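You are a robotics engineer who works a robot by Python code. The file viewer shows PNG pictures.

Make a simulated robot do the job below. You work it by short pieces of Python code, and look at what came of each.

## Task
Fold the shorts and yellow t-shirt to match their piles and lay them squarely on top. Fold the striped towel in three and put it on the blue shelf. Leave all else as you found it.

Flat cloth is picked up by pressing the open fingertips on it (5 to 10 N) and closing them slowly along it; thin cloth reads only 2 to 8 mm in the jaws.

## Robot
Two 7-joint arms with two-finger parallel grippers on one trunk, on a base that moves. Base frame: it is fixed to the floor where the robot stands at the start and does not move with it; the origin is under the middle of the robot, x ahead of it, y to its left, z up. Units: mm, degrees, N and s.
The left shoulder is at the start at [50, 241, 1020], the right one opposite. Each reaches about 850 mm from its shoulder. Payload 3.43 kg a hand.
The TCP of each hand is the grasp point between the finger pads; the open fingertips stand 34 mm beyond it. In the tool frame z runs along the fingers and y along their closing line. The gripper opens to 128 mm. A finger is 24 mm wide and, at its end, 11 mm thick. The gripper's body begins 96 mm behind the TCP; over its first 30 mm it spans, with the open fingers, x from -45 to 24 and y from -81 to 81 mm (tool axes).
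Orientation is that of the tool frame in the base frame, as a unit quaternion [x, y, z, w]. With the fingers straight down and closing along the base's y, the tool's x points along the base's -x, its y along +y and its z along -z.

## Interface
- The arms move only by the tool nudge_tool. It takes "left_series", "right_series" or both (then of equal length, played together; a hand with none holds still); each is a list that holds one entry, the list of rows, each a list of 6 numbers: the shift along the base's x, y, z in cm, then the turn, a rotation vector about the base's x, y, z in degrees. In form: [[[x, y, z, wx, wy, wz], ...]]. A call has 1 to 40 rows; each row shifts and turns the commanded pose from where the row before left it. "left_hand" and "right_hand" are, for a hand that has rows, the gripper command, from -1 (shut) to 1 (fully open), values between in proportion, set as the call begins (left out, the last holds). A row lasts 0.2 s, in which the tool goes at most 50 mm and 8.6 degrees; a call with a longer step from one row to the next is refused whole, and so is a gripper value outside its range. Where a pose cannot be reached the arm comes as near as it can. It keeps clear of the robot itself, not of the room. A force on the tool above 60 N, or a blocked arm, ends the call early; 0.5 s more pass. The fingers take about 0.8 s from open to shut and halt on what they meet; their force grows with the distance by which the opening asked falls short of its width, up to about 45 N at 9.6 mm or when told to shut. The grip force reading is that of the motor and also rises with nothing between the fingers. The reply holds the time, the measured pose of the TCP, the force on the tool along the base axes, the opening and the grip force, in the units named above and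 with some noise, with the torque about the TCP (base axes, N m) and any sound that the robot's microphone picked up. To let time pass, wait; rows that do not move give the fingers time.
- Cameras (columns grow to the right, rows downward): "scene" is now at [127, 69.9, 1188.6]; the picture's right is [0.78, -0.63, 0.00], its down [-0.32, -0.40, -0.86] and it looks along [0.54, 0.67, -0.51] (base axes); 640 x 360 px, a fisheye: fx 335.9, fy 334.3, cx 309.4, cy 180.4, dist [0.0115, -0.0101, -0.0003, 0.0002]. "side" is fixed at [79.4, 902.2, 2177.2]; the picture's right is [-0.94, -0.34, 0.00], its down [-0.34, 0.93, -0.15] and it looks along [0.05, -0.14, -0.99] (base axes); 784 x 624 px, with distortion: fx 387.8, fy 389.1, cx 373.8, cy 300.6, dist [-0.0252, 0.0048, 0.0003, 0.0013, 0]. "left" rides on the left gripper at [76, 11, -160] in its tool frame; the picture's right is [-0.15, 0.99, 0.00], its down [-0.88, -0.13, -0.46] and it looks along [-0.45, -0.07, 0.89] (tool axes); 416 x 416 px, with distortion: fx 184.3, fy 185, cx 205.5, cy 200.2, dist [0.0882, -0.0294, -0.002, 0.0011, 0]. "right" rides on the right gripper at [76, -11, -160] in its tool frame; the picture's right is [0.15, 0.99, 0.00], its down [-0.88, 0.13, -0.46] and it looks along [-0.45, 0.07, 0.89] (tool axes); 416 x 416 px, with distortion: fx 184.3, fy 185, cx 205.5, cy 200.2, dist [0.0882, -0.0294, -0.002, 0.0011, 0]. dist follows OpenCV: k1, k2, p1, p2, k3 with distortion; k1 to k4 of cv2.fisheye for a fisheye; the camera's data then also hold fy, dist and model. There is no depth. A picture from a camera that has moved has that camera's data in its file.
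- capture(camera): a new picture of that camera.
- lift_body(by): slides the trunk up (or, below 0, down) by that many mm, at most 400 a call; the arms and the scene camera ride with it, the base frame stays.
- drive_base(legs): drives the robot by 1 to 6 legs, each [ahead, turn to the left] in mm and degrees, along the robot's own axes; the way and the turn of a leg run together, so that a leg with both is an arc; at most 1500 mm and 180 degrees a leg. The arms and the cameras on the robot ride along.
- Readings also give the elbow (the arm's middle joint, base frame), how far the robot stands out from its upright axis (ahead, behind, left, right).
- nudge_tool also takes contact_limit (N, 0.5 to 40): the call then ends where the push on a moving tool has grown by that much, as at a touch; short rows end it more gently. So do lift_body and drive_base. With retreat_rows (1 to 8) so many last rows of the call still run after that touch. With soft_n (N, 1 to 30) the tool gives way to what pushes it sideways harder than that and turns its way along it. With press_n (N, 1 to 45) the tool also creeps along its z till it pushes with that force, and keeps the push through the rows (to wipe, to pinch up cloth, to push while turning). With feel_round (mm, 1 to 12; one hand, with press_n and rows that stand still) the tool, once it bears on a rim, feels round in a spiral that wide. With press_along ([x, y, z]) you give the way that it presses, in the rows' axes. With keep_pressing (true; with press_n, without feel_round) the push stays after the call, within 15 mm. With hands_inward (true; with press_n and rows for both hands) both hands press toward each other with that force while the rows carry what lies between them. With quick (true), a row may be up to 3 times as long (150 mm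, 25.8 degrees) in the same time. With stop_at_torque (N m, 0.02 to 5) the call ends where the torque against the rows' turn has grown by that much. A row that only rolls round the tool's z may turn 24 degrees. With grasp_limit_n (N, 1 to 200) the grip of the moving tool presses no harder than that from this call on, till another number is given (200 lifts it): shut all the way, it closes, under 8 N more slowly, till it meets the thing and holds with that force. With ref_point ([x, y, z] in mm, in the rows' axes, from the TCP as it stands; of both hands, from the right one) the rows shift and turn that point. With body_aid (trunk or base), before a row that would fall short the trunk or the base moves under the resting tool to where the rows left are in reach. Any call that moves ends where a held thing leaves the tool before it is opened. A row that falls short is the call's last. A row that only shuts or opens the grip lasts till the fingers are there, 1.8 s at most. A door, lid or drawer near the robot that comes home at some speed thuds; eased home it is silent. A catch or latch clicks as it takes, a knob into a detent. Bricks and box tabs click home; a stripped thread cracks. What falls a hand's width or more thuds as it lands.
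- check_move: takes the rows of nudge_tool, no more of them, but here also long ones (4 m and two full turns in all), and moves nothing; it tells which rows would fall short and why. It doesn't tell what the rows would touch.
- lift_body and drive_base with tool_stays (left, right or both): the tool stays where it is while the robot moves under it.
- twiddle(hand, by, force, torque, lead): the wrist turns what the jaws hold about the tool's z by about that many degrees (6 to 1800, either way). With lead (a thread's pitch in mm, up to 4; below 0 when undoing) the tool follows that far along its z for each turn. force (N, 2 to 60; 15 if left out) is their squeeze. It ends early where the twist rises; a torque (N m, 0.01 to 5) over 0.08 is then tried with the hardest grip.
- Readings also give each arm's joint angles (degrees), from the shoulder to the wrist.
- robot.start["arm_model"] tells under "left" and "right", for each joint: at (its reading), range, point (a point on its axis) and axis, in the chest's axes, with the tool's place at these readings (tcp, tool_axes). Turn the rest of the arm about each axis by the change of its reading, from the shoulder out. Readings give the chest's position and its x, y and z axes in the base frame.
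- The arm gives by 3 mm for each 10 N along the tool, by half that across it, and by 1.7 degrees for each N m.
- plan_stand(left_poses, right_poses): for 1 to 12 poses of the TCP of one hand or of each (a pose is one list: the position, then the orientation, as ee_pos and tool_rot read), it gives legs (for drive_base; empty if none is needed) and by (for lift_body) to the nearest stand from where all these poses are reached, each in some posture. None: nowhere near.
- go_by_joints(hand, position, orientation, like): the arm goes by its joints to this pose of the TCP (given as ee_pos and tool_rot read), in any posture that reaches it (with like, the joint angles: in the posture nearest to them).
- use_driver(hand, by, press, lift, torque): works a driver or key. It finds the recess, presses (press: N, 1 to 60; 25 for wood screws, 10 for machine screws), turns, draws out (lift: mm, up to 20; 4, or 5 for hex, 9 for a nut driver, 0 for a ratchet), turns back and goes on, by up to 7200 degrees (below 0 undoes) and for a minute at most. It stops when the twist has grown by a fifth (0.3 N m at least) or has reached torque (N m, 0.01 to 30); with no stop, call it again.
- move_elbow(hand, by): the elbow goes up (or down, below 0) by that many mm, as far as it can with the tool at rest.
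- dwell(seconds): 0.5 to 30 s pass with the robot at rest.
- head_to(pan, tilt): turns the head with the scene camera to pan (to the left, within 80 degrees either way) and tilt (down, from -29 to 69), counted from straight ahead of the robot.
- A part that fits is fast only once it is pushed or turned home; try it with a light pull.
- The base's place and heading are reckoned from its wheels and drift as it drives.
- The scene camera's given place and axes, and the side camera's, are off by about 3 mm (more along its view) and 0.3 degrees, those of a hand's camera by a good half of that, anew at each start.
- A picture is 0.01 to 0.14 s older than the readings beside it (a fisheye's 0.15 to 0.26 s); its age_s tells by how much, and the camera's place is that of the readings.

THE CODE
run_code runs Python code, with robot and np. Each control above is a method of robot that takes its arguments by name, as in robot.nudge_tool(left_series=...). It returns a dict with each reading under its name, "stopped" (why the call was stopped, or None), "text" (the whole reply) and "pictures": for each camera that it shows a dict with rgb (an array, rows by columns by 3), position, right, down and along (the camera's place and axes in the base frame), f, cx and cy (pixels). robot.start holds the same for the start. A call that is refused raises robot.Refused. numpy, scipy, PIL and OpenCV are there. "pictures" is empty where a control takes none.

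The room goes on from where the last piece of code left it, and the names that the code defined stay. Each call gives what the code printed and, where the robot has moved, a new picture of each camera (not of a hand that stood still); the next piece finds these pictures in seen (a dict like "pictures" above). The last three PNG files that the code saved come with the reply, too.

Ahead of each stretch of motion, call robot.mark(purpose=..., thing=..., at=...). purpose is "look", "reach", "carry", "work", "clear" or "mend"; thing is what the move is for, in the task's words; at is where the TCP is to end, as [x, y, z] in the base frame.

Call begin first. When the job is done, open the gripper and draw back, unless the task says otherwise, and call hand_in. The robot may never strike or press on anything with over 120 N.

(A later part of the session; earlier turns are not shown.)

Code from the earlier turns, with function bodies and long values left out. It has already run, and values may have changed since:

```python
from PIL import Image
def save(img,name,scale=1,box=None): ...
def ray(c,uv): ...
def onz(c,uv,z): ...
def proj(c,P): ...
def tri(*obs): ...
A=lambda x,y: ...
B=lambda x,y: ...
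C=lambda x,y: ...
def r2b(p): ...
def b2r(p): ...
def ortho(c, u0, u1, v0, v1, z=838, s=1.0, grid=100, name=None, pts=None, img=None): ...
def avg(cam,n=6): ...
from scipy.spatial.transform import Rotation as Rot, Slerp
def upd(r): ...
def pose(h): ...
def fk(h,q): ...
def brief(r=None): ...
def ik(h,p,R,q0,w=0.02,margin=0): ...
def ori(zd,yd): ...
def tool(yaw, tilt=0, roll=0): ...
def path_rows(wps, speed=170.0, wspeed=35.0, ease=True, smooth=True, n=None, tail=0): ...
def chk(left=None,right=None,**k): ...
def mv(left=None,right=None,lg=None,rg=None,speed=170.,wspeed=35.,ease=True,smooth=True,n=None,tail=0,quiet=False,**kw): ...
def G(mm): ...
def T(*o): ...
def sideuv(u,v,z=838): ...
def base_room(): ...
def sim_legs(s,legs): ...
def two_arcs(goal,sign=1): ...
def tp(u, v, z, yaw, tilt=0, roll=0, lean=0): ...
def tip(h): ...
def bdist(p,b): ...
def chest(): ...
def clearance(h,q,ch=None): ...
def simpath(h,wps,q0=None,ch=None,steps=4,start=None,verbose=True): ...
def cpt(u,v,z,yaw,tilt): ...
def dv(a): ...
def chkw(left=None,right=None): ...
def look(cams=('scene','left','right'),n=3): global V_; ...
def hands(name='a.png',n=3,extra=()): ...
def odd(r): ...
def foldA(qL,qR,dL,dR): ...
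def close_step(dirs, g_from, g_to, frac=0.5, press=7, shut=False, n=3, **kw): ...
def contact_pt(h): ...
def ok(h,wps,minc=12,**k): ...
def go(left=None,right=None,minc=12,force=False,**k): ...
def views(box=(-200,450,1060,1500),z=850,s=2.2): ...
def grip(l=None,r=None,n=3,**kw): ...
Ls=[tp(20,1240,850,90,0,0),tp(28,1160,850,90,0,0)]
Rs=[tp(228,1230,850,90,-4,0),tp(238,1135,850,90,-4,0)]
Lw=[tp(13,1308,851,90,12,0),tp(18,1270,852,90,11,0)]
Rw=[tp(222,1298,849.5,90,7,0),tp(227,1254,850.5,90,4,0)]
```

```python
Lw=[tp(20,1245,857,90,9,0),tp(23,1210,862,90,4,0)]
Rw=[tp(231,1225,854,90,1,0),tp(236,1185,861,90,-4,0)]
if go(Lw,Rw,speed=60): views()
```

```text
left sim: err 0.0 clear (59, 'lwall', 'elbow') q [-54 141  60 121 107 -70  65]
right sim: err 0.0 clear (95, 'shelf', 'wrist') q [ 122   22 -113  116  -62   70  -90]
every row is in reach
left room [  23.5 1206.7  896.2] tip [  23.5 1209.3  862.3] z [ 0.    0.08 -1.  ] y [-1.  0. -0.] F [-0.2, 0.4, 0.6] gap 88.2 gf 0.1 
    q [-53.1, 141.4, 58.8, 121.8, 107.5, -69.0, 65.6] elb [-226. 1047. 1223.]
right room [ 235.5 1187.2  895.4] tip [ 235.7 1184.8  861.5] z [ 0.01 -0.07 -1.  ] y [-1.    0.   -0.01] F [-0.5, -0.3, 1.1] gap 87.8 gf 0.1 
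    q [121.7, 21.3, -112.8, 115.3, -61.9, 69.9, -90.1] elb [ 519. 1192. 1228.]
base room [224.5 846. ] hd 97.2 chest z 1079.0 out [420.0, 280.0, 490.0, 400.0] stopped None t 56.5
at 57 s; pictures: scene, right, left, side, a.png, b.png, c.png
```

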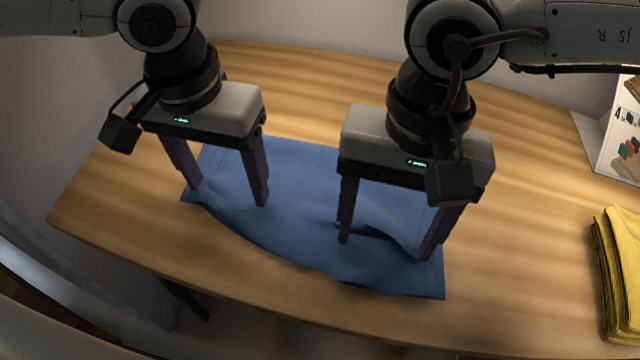

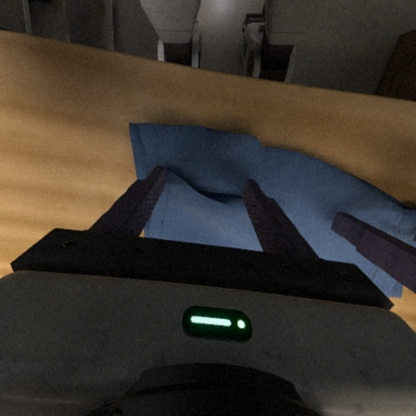

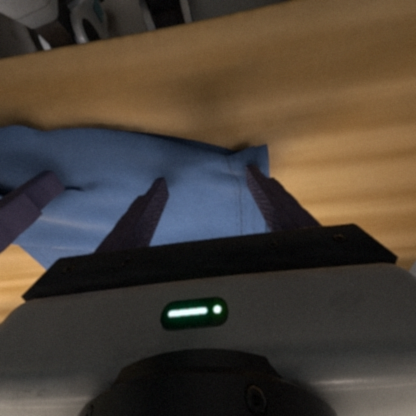

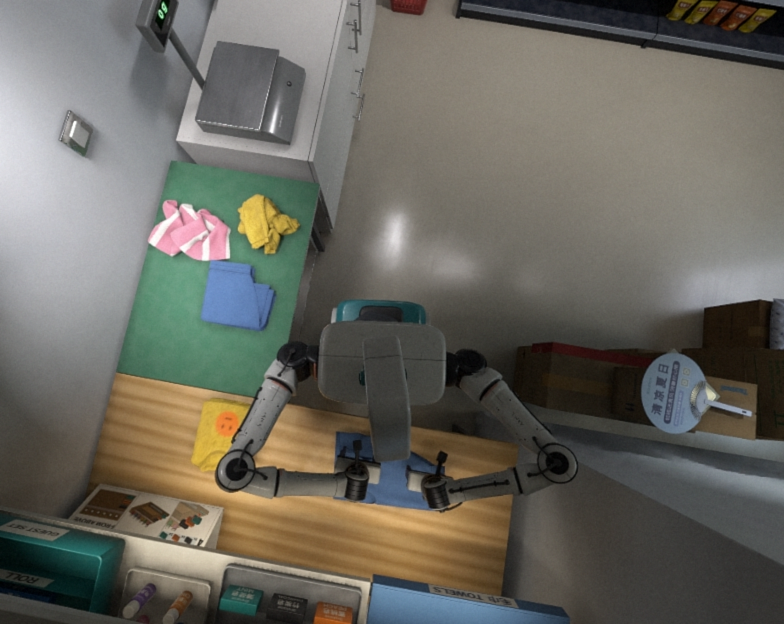

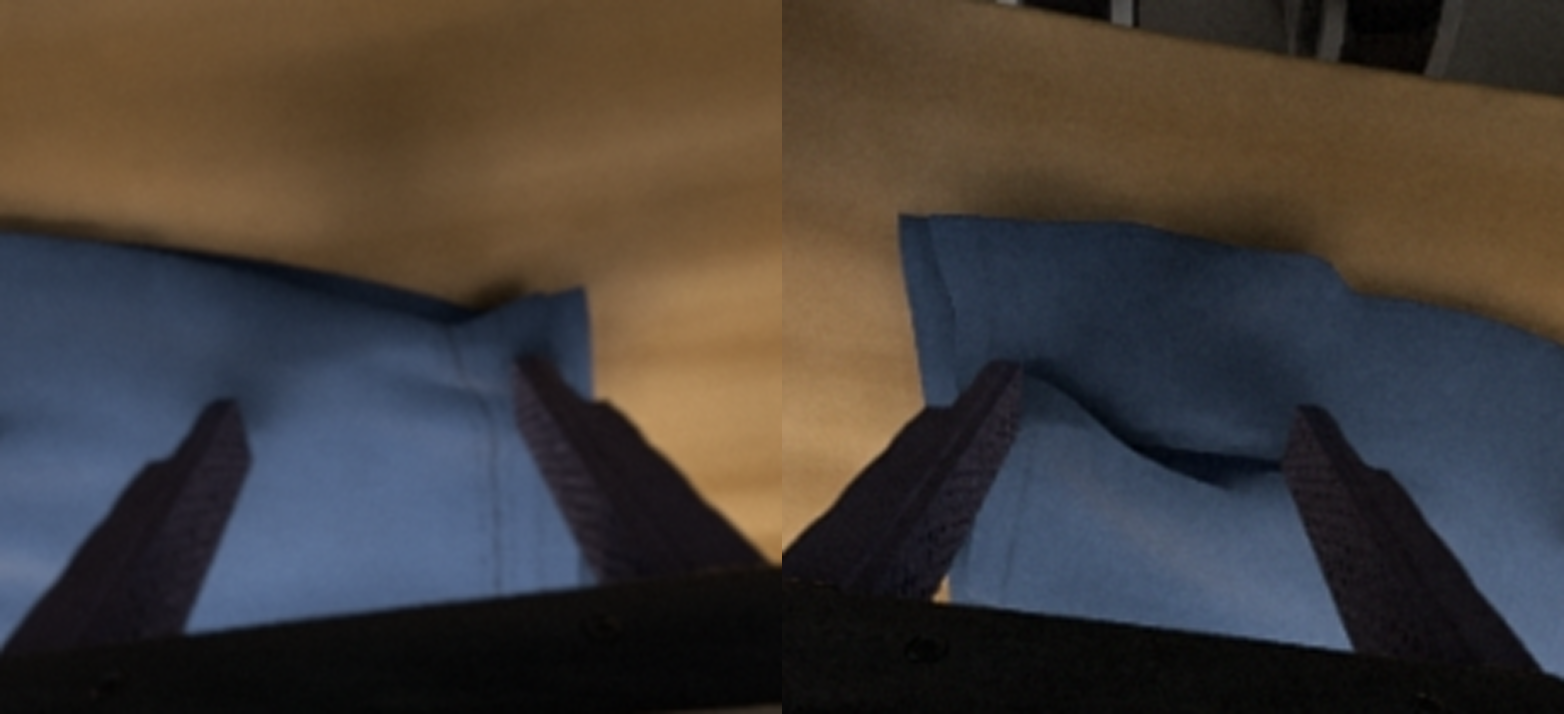

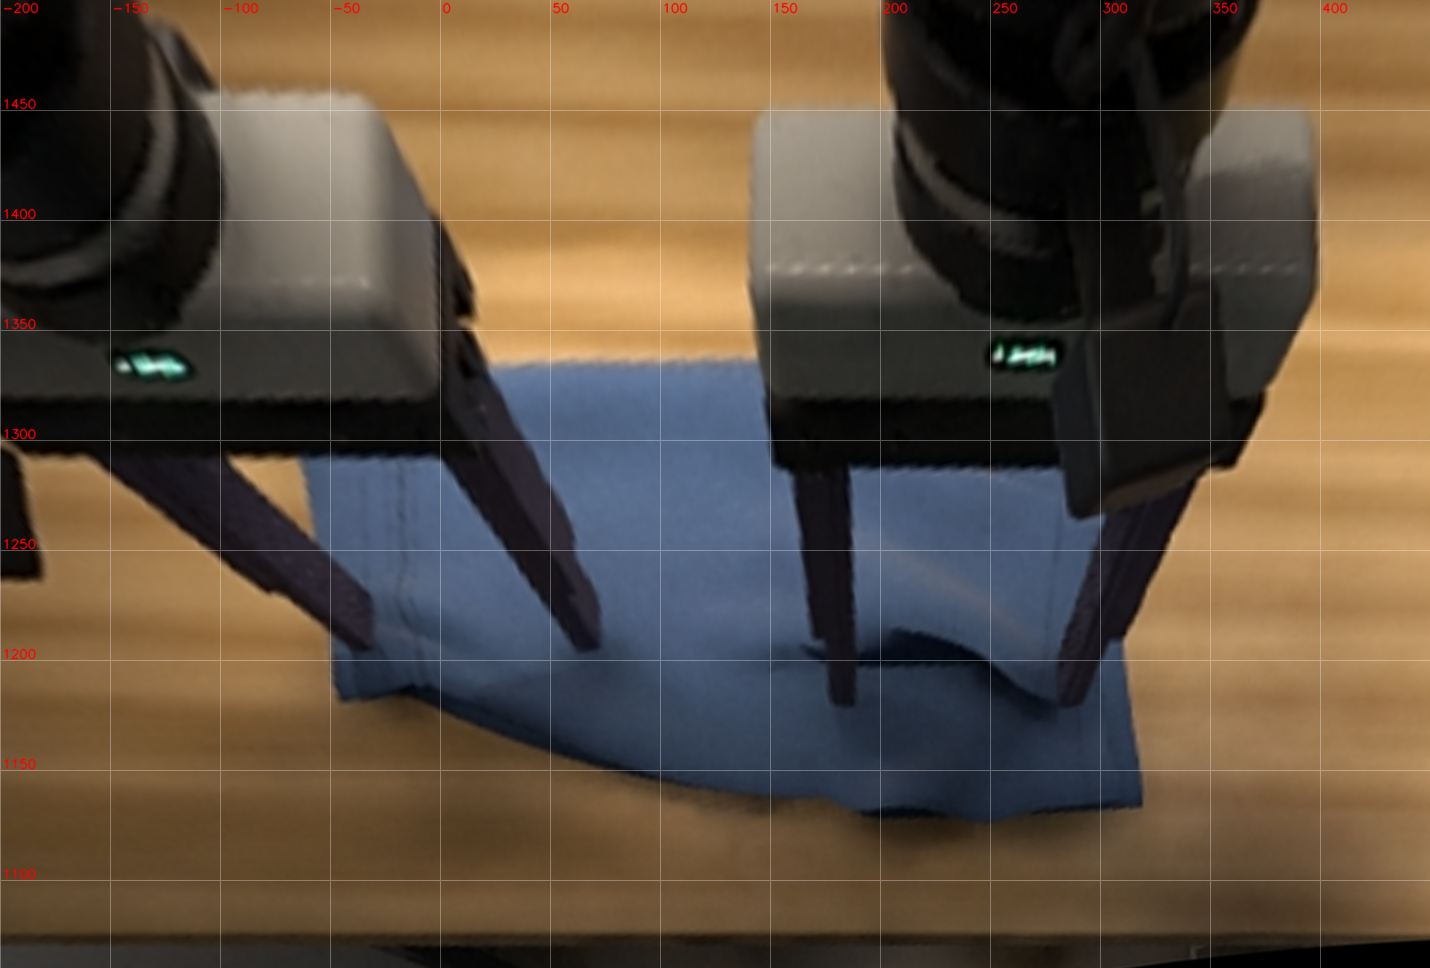

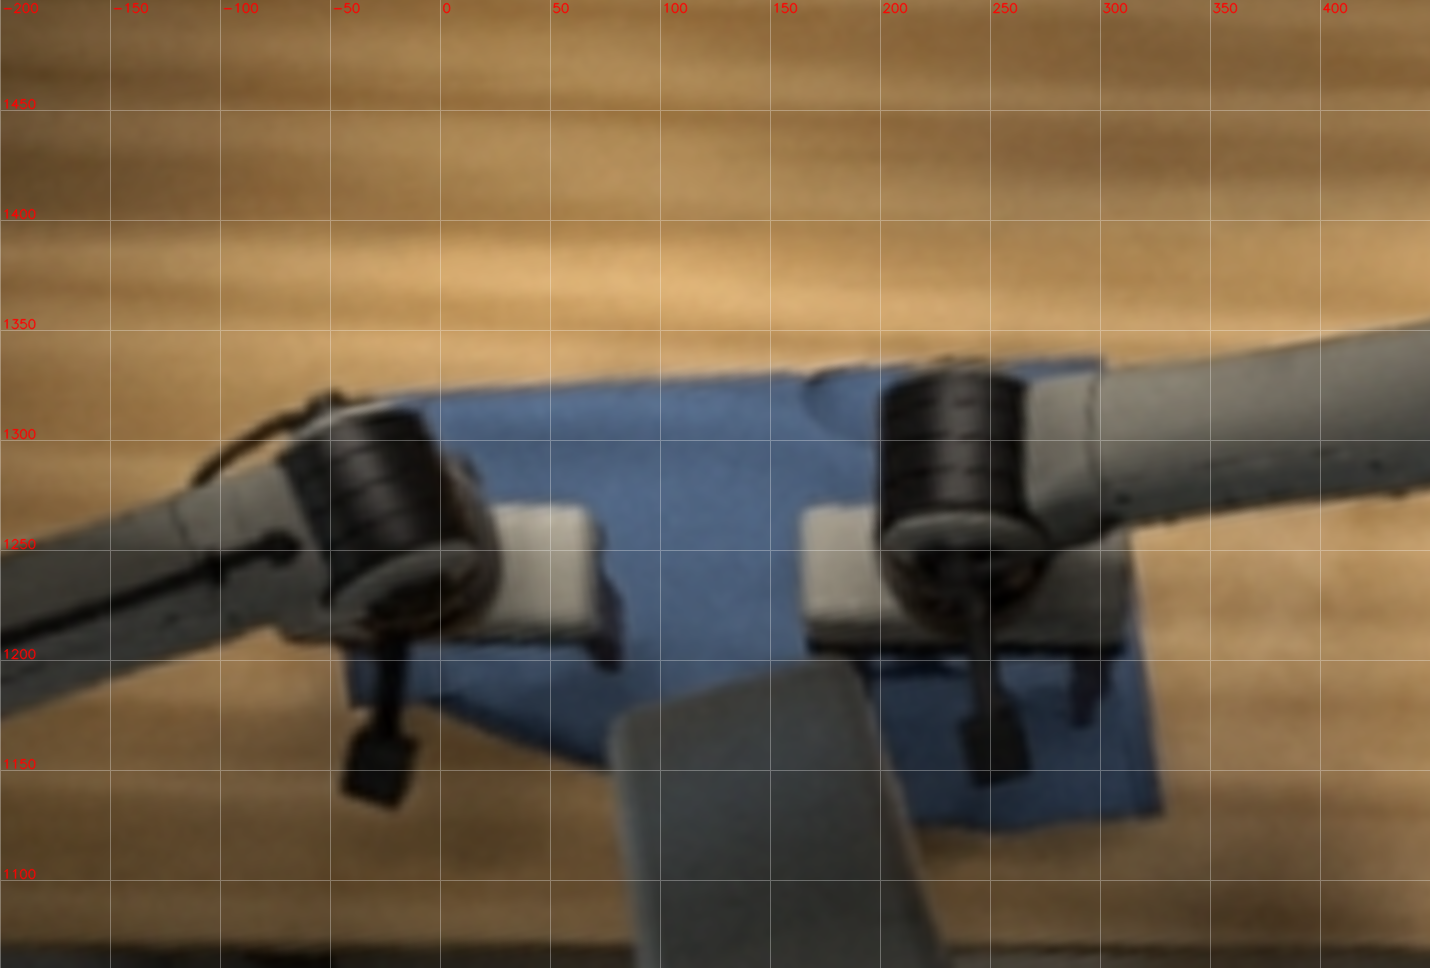

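```python
Lw=[tp(15,1212,890,88,8,0),tp(-70,1240,925,80,14,0)]
Rw=[tp(238,1188,895,90,0,0),tp(330,1220,945,100,10,0)]
robot.mark(purpose='clear',thing='shorts',at=Rw[-1][0].round().tolist())
if go(Lw,Rw,speed=130):
    views(z=846); save(V_['scene']['rgb'],'a.png',5,(160,110,470,320))
```

```text
left sim: err 0.0 clear (42, 'lwall', 'elbow') q [-45 121  59 121 105 -76  39]
right sim: err 0.0 clear (113, 'shelf', 'wrist') q [ 135   43 -110  128  -67   79 -105]
every row is in reach
left room [ -72.  1232.2  957.3] tip [ -70.7 1240.   924.2] z [ 0.04  0.23 -0.97] y [-0.99  0.17  0.  ] F [0.6, -0.4, 0.2] gap 88.2 gf 0.1 
    q [-44.9, 121.8, 58.5, 120.6, 104.7, -75.9, 39.2] elb [-291.  963. 1198.]
right room [ 330.9 1214.3  978.2] tip [ 329.8 1220.3  944.7] z [-0.03  0.17 -0.98] y [-0.98 -0.18  0.  ] F [-0.8, -1.7, 2.3] gap 87.8 gf 0.0 
    q [135.0, 43.6, -110.0, 127.9, -67.0, 78.8, -105.1] elb [ 633. 1123. 1243.]
base room [224.5 846. ] hd 97.2 chest z 1079.8 out [460.0, 280.0, 560.0, 510.0] stopped None t 58.9
at 59 s; pictures: scene, right, left, side, b.png, c.png, a.png
```

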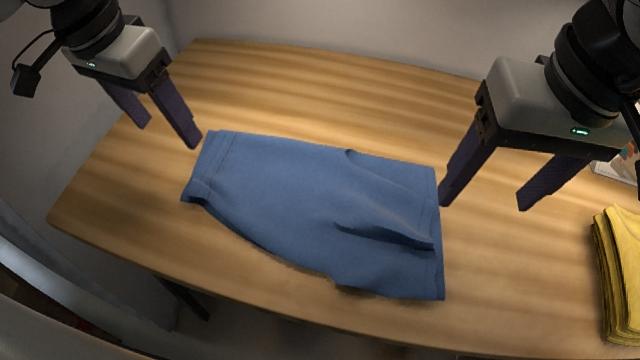

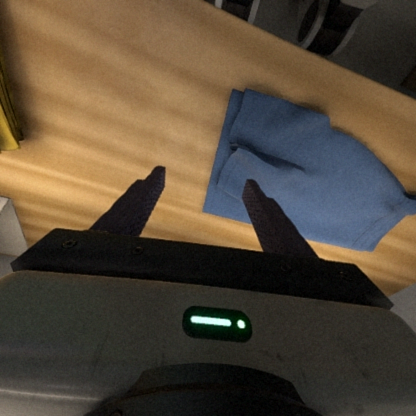

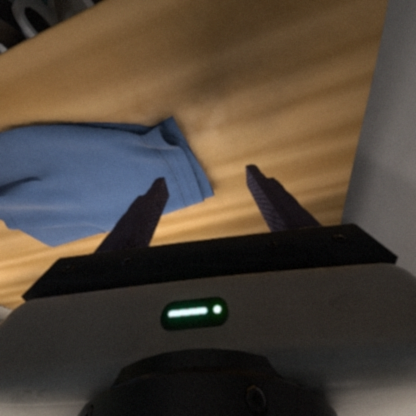

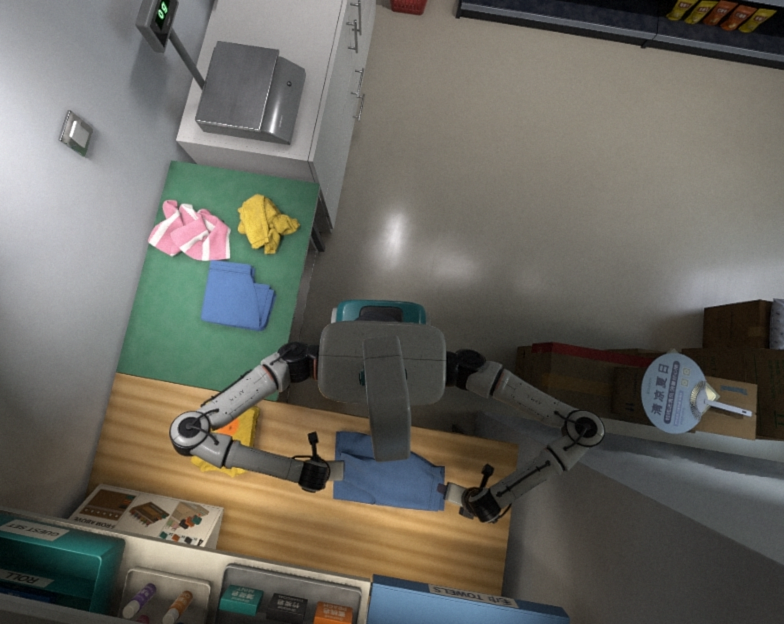

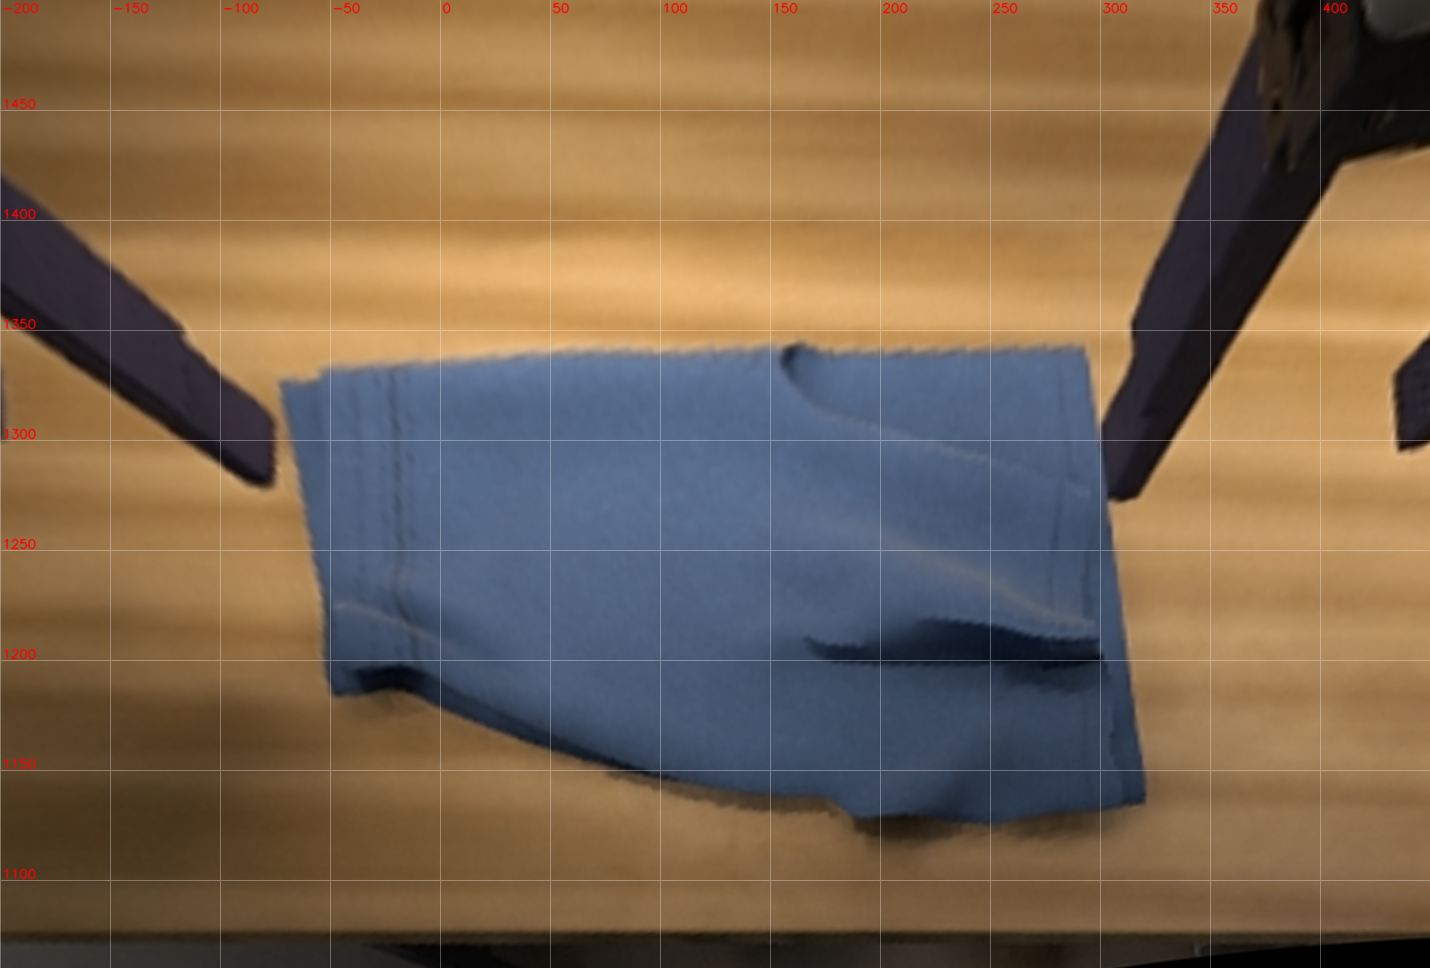

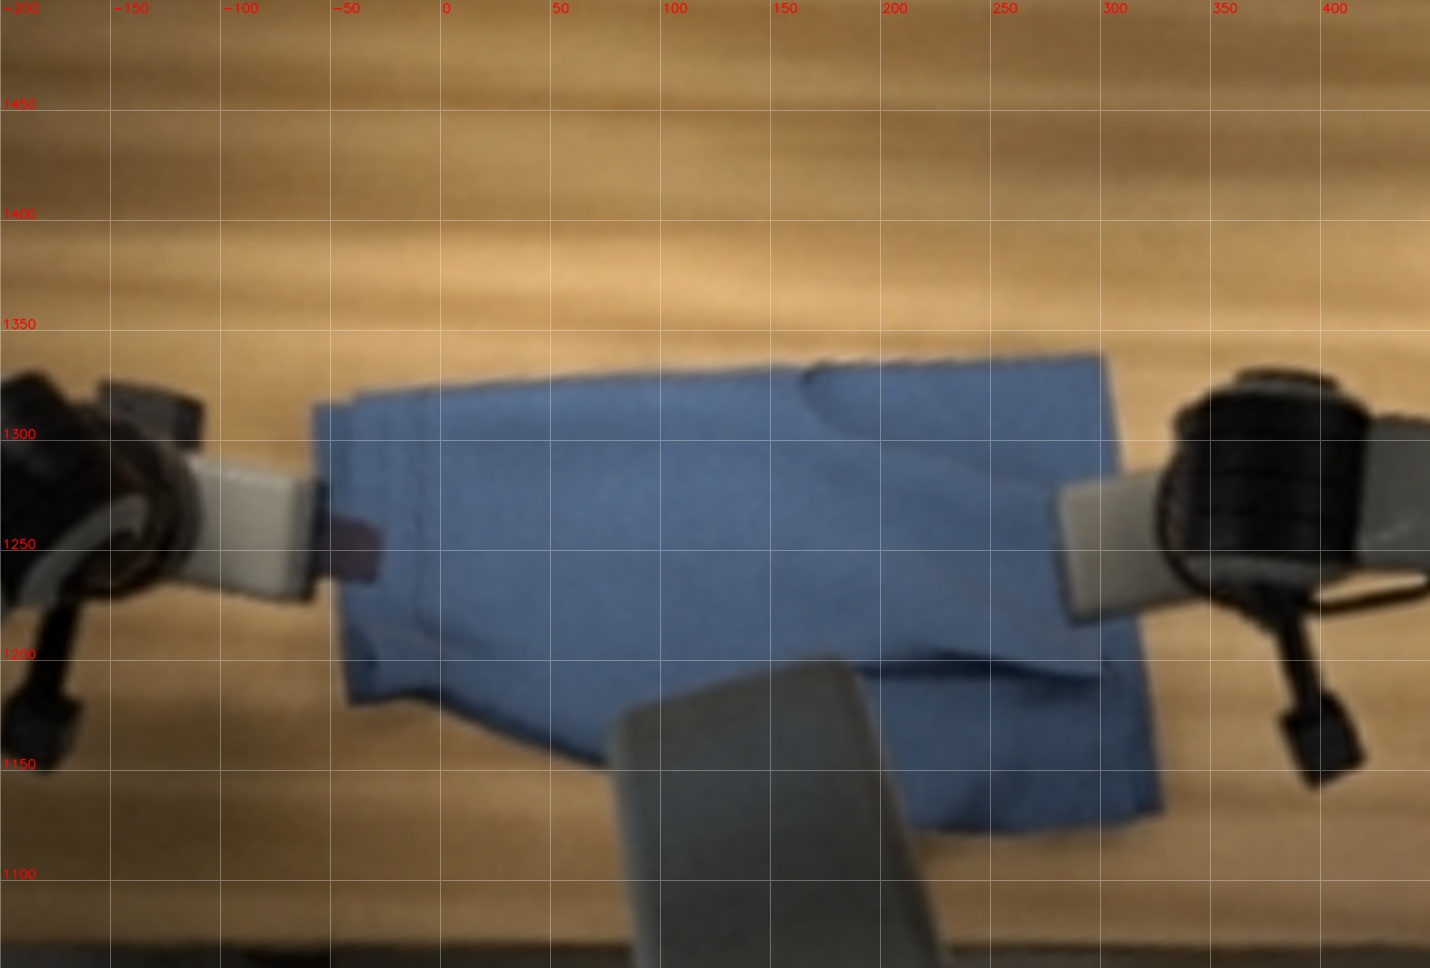

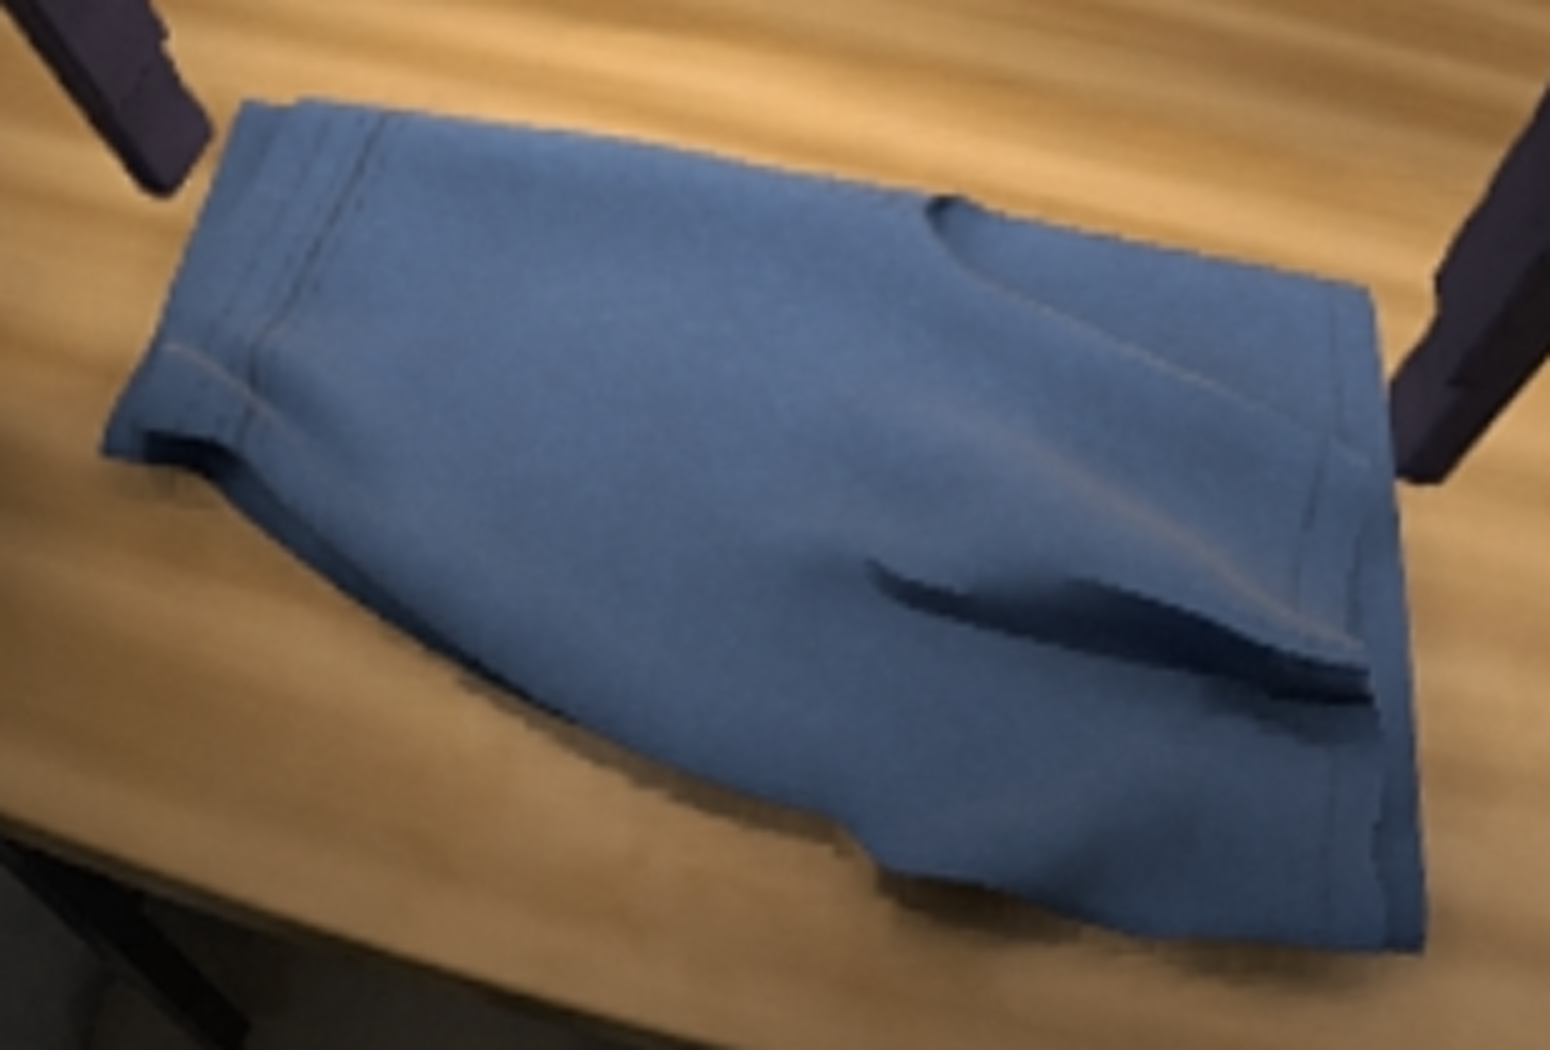

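```python
Rw=[tp(268,1250,880,95,9,0),tp(262,1256,847.5,95,8,0)]
robot.mark(purpose='mend',thing='shorts',at=tp(258,1315,848,100,9)[0].round().tolist())
if go(None,Rw,speed=110,rg=G(30)):
    if go(None,[tp(260,1292,847.5,100,8,0)],speed=50):
        views(z=846)
```

```text
right sim: err 0.0 clear (103, 'shelf', 'wrist') q [ 121   26 -117  117  -78   68  -94]
every row is in reach
left room [ -71.6 1231.9  957.6] tip [ -70.4 1239.7  924.5] z [ 0.04  0.23 -0.97] y [-0.99  0.17  0.  ] F [1.1, -0.2, -0.1] gap 88.2 gf 0.0 
    q [-44.9, 121.8, 58.6, 120.7, 104.6, -75.8, 39.3] elb [-291.  963. 1199.]
right room [ 262.3 1251.2  882.2] tip [ 262.  1256.   848.5] z [-0.01  0.14 -0.99] y [-1.   -0.08 -0.  ] F [-0.6, 0.1, 4.6] gap 30.2 gf 0.1 
    q [120.9, 26.4, -116.3, 117.2, -77.9, 67.8, -93.7] elb [ 546. 1189. 1219.]
base room [224.5 846. ] hd 97.2 chest z 1079.8 out [460.0, 280.0, 560.0, 430.0] stopped None t 60.8
right sim: err 0.0 clear (76, 'shelf', 'wrist') q [ 118   27 -116  110  -78   68 -106]
every row is in reach
left room [ -71.6 1232.   957.5] tip [ -70.4 1239.8  924.4] z [ 0.04  0.23 -0.97] y [-0.99  0.17  0.  ] F [1.2, -0.1, -0.1] gap 88.2 gf 0.0 
    q [-44.8, 121.8, 58.6, 120.6, 104.7, -75.9, 39.3] elb [-291.  963. 1198.]
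right room [ 261.  1287.1  880.2] tip [ 260.4 1291.4  846.5] z [-0.02  0.13 -0.99] y [-0.99 -0.17 -0.  ] F [0.9, 0.3, 3.6] gap 30.2 gf 0.1 
    q [118.6, 26.2, -116.6, 109.6, -76.7, 68.3, -106.0] elb [ 544. 1195. 1208.]
base room [224.5 846. ] hd 97.2 chest z 1079.4 out [470.0, 280.0, 560.0, 430.0] stopped None t 62.4
at 62 s; pictures: scene, right, side, a.png, b.png, c.png
```

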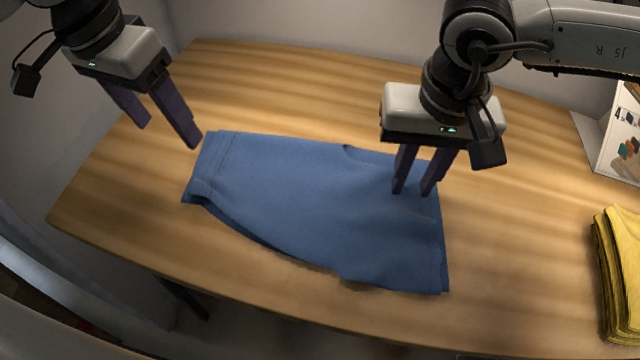

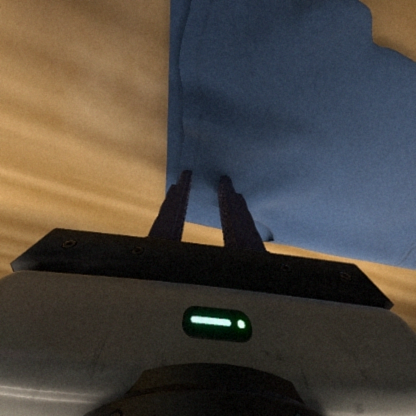

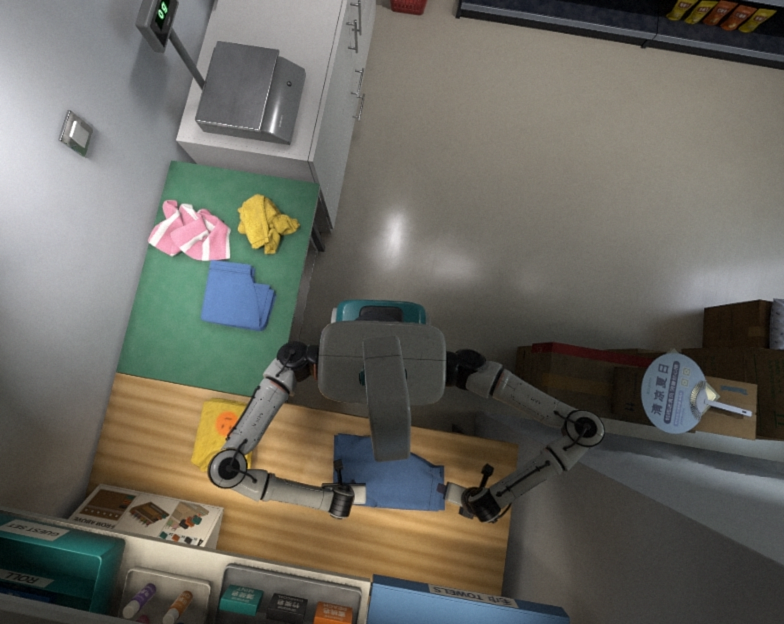

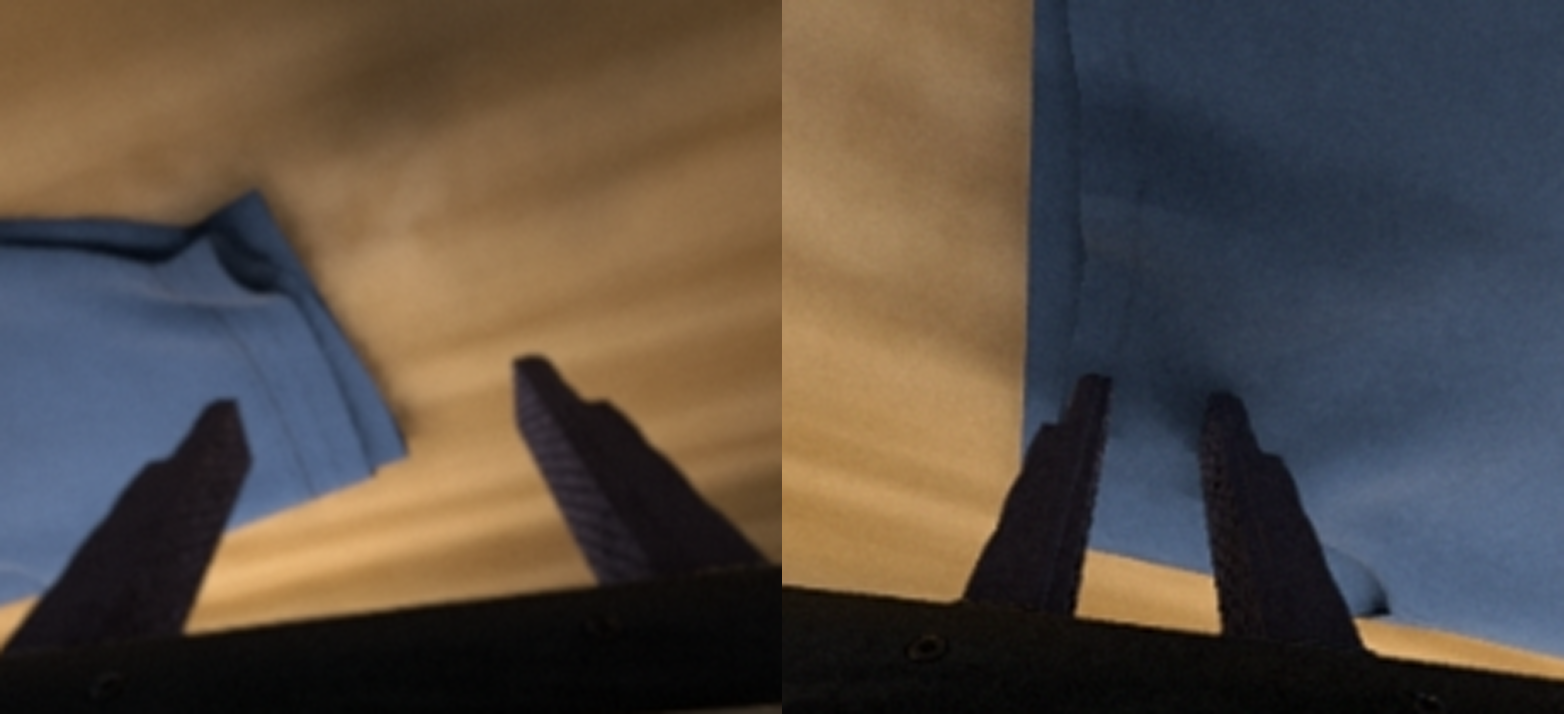

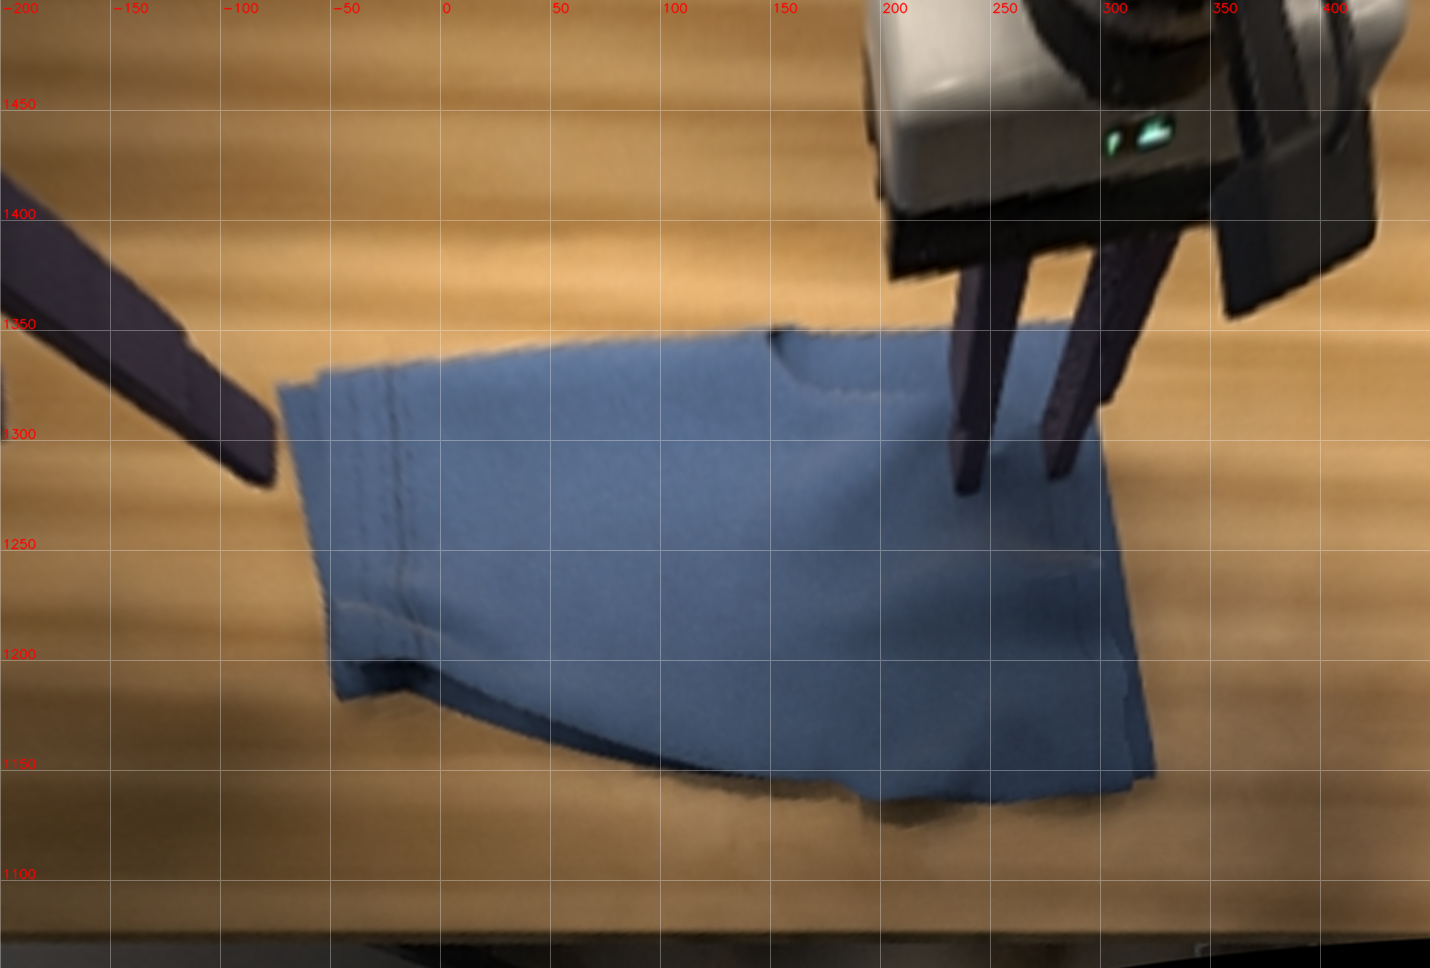

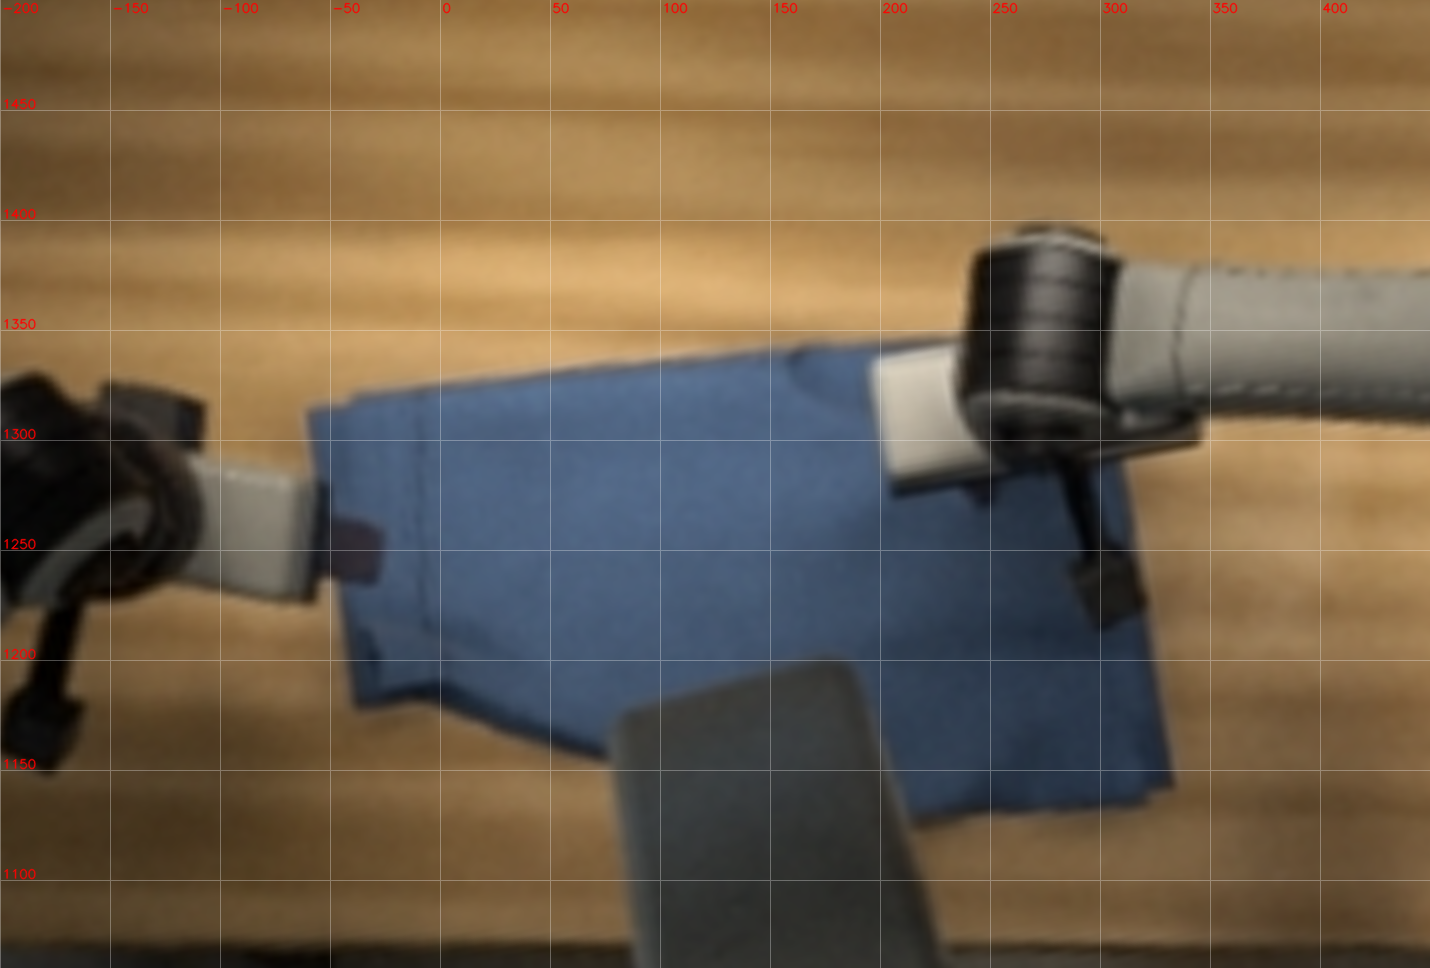

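```python
a=ortho(V_['left'],-130,80,1150,1360,z=845,s=3.6,grid=25)
b=ortho(V_['scene'],-130,80,1150,1360,z=845,s=3.6,grid=25)
Image.fromarray(np.hstack([a,b])).save('a.png')
e1=dv(9.5); e2=dv(99.5)
Lw=[tp(-120,1150,960,85,12),tp(-190,1010,990,100,5)]
simpath('left',Lw)
w0=np.array([-57,1252.])
Rw=[tp(258,1305,849,101,8),tp(245,1305,885,101,12),tp(40,1265,895,100,18),tp(*(w0+20*e1),848,99.5,20)]
s0=w0+42*e1
for f,hh,ln in[(0.1,0.25,0),(0.45,0.62,0),(0.95,0.82,-8),(1.45,0.66,-20),(1.8,0.35,-30),(1.9,0.15,-32)]:
    Rw.append(tp(*(s0+f*173*e1),848+hh*173,99.5,22,0,ln))
simpath('right',Rw)
print(b2r(Rw[-1][1].as_matrix()[:,2]))
```

```text
left q [-32 103  61 131 109 -94  40] err 0.0 elb [-323.  881. 1149.] (49, 'cartons', 'elbow')
left q [ -66   77  111  138  118 -115   44] err 33.4 elb [-318.  774. 1065.] (30, 'cartons', 'elbow')
right q [ 118   26 -116  107  -77   68 -109] err 0.0 elb [ 543. 1196. 1206.] (65, 'shelf', 'wrist')
right q [ 122   25 -114  109  -76   70 -106] err 0.0 elb [ 539. 1187. 1227.] (62, 'shelf', 'wrist')
right q [ 121  -11 -107   83  -75   72  -93] err 0.0 elb [ 345. 1175. 1227.] (78, 'shelf', 'wrist')
right q [  94  -23  -90   67 -106   89  -92] err 4.0 elb [ 283. 1182. 1101.] (118, 'bench', 'body')
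right q [  99  -16  -87   77 -104   93  -90] err 0.0 elb [ 316. 1199. 1125.] (117, 'shelf', 'elbow')
right q [104  -5 -81  87 -99  99 -91] err 0.0 elb [ 371. 1214. 1156.] (91, 'shelf', 'elbow')
right q [102  16 -73 105 -95  97 -95] err 0.0 elb [ 485. 1227. 1149.] (80, 'shelf', 'elbow')
right q [  91   42  -67  120  -93   85 -108] err 0.0 elb [ 618. 1192. 1090.] (80, 'shelf', 'wrist')
right q [  76   62  -64  123  -89   68 -128] err 0.0 elb [ 700. 1117. 1048.] (73, 'shelf', 'wrist')
right q [  70   67  -65  123  -89   61 -135] err 0.0 elb [ 715. 1094. 1039.] (81, 'shelf', 'wrist')
[-0.57508479  0.22586565 -0.7862965 ]
at 62 s; pictures: a.png
```

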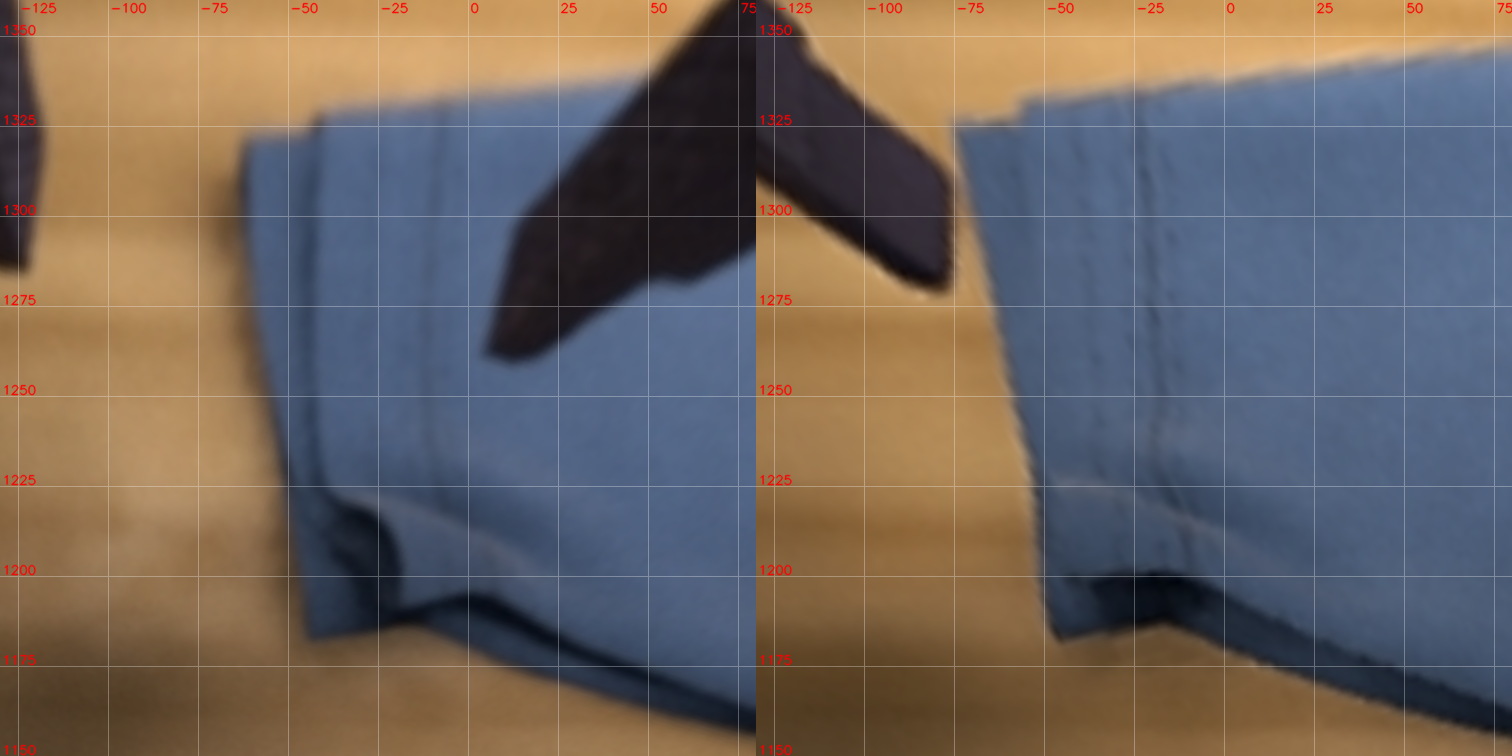

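```python
def ch_at(u,v,hd,z):
    return (r2b([u,v,z]),Rot.from_euler('z',hd+10.6,degrees=True).as_matrix())
def rel(x,y,z,yaw,tilt=0,roll=0,base=None):
    u,v,hd=base_room() if base is None else base
    p=np.array([u,v])+x*dv(hd)+y*dv(hd+90)
    return tp(p[0],p[1],z,hd+yaw,tilt,roll)
Q={}
b1=(210,800,120); ch1=ch_at(*b1,1130)
for h,sg in(('left',1),('right',-1)):
    w=rel(410,sg*220,1010,-sg*10,20,base=b1)
    for seed in([100,50,-90,120,90,-80,40],[80,55,-65,130,80,-90,40]):
        q,e=ik(h,(w[0]-ch1[0])@ch1[1],ch1[1].T@w[1].as_matrix(),seed); print(h,q.round(),round(e,1),fk(h,q)[2][3].round())
        Q.setdefault(h,(q,w))
Rw=[tp(40,1250,905,105,20),tp(*(w0+20*e1),848,99.5,20)]
for f,hh,ln in[(0.1,0.25,0),(0.45,0.62,0),(0.95,0.82,-8),(1.45,0.66,-20),(1.8,0.35,-30),(1.9,0.15,-32)]:
    Rw.append(tp(*(s0+f*173*e1),848+hh*173,99.5,22,0,ln))
Rw+=[tp(250,1320,920,99.5,20),tp(160,1322,850,99.5,12)]
simpath('right',Rw,q0=Q['right'][0],ch=ch1,start=Q['right'][1])
simpath('left',[tp(-170,1000,1000,120,15),tp(100,1150,900,100,25),tp(187,1170,850,99.5,25)],q0=Q['left'][0],ch=ch1,start=Q['left'][1])
```

```text
left [111.  61. -84. 129.  96. -92.  58.] 0.0 [203. 504.  62.]
left [  90.   58.  -60.  129.   91. -103.   59.] 0.0 [229. 495.  11.]
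right [111.  61. -84. 129.  96. -92.  58.] 0.0 [ 203. -504.   62.]
right [  90.   58.  -60.  129.   91. -103.   59.] 0.0 [ 229. -495.   11.]
right q [100  24 -96 109  78 -89 100] err 0.0 elb [ 345. 1267. 1179.] (32, 'shelf', 'elbow')
right q [ 93   9 -99  89  74 -85 103] err 0.0 elb [ 264. 1246. 1145.] (40, 'shelf', 'elbow')
right q [ 98  16 -97  99  76 -89 104] err 0.0 elb [ 302. 1258. 1171.] (46, 'shelf', 'elbow')
right q [105  27 -93 109  82 -94 101] err 0.0 elb [ 364. 1265. 1202.] (35, 'shelf', 'elbow')
right q [107  51 -87 125  86 -91  92] err 0.0 elb [ 492. 1252. 1194.] (34, 'shelf', 'elbow')
right q [102  83 -87 135  87 -74  70] err 0.0 elb [ 629. 1166. 1143.] (62, 'shelf', 'elbow')
right q [ 96 103 -96 132  95 -54  41] err 0.0 elb [ 685. 1073. 1122.] (73, 'shelf', 'wrist')
right q [  94  106 -102  129   97  -47   31] err 0.0 elb [ 690. 1057. 1122.] (81, 'shelf', 'wrist')
right q [103  67 -95 129  79 -89  82] err 0.0 elb [ 565. 1221. 1160.] (75, 'shelf', 'wrist')
right q [ 94  48 -98 111  79 -83  85] err 0.0 elb [ 468. 1265. 1144.] (49, 'shelf', 'elbow')
left q [113  62 -85 134 102 -97  72] err 0.0 elb [-327.  718. 1196.] (71, 'cartons', 'elbow')
left q [102   3 -95 118  73 -83  98] err 0.0 elb [-173.  988. 1193.] (90, 'cartons', 'elbow')
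left q [  97  -15 -100  104   69  -81  102] err 0.0 elb [ -86. 1025. 1162.] (115, 'bench', 'body')
at 62 s; pictures: none, as the robot has not moved
```

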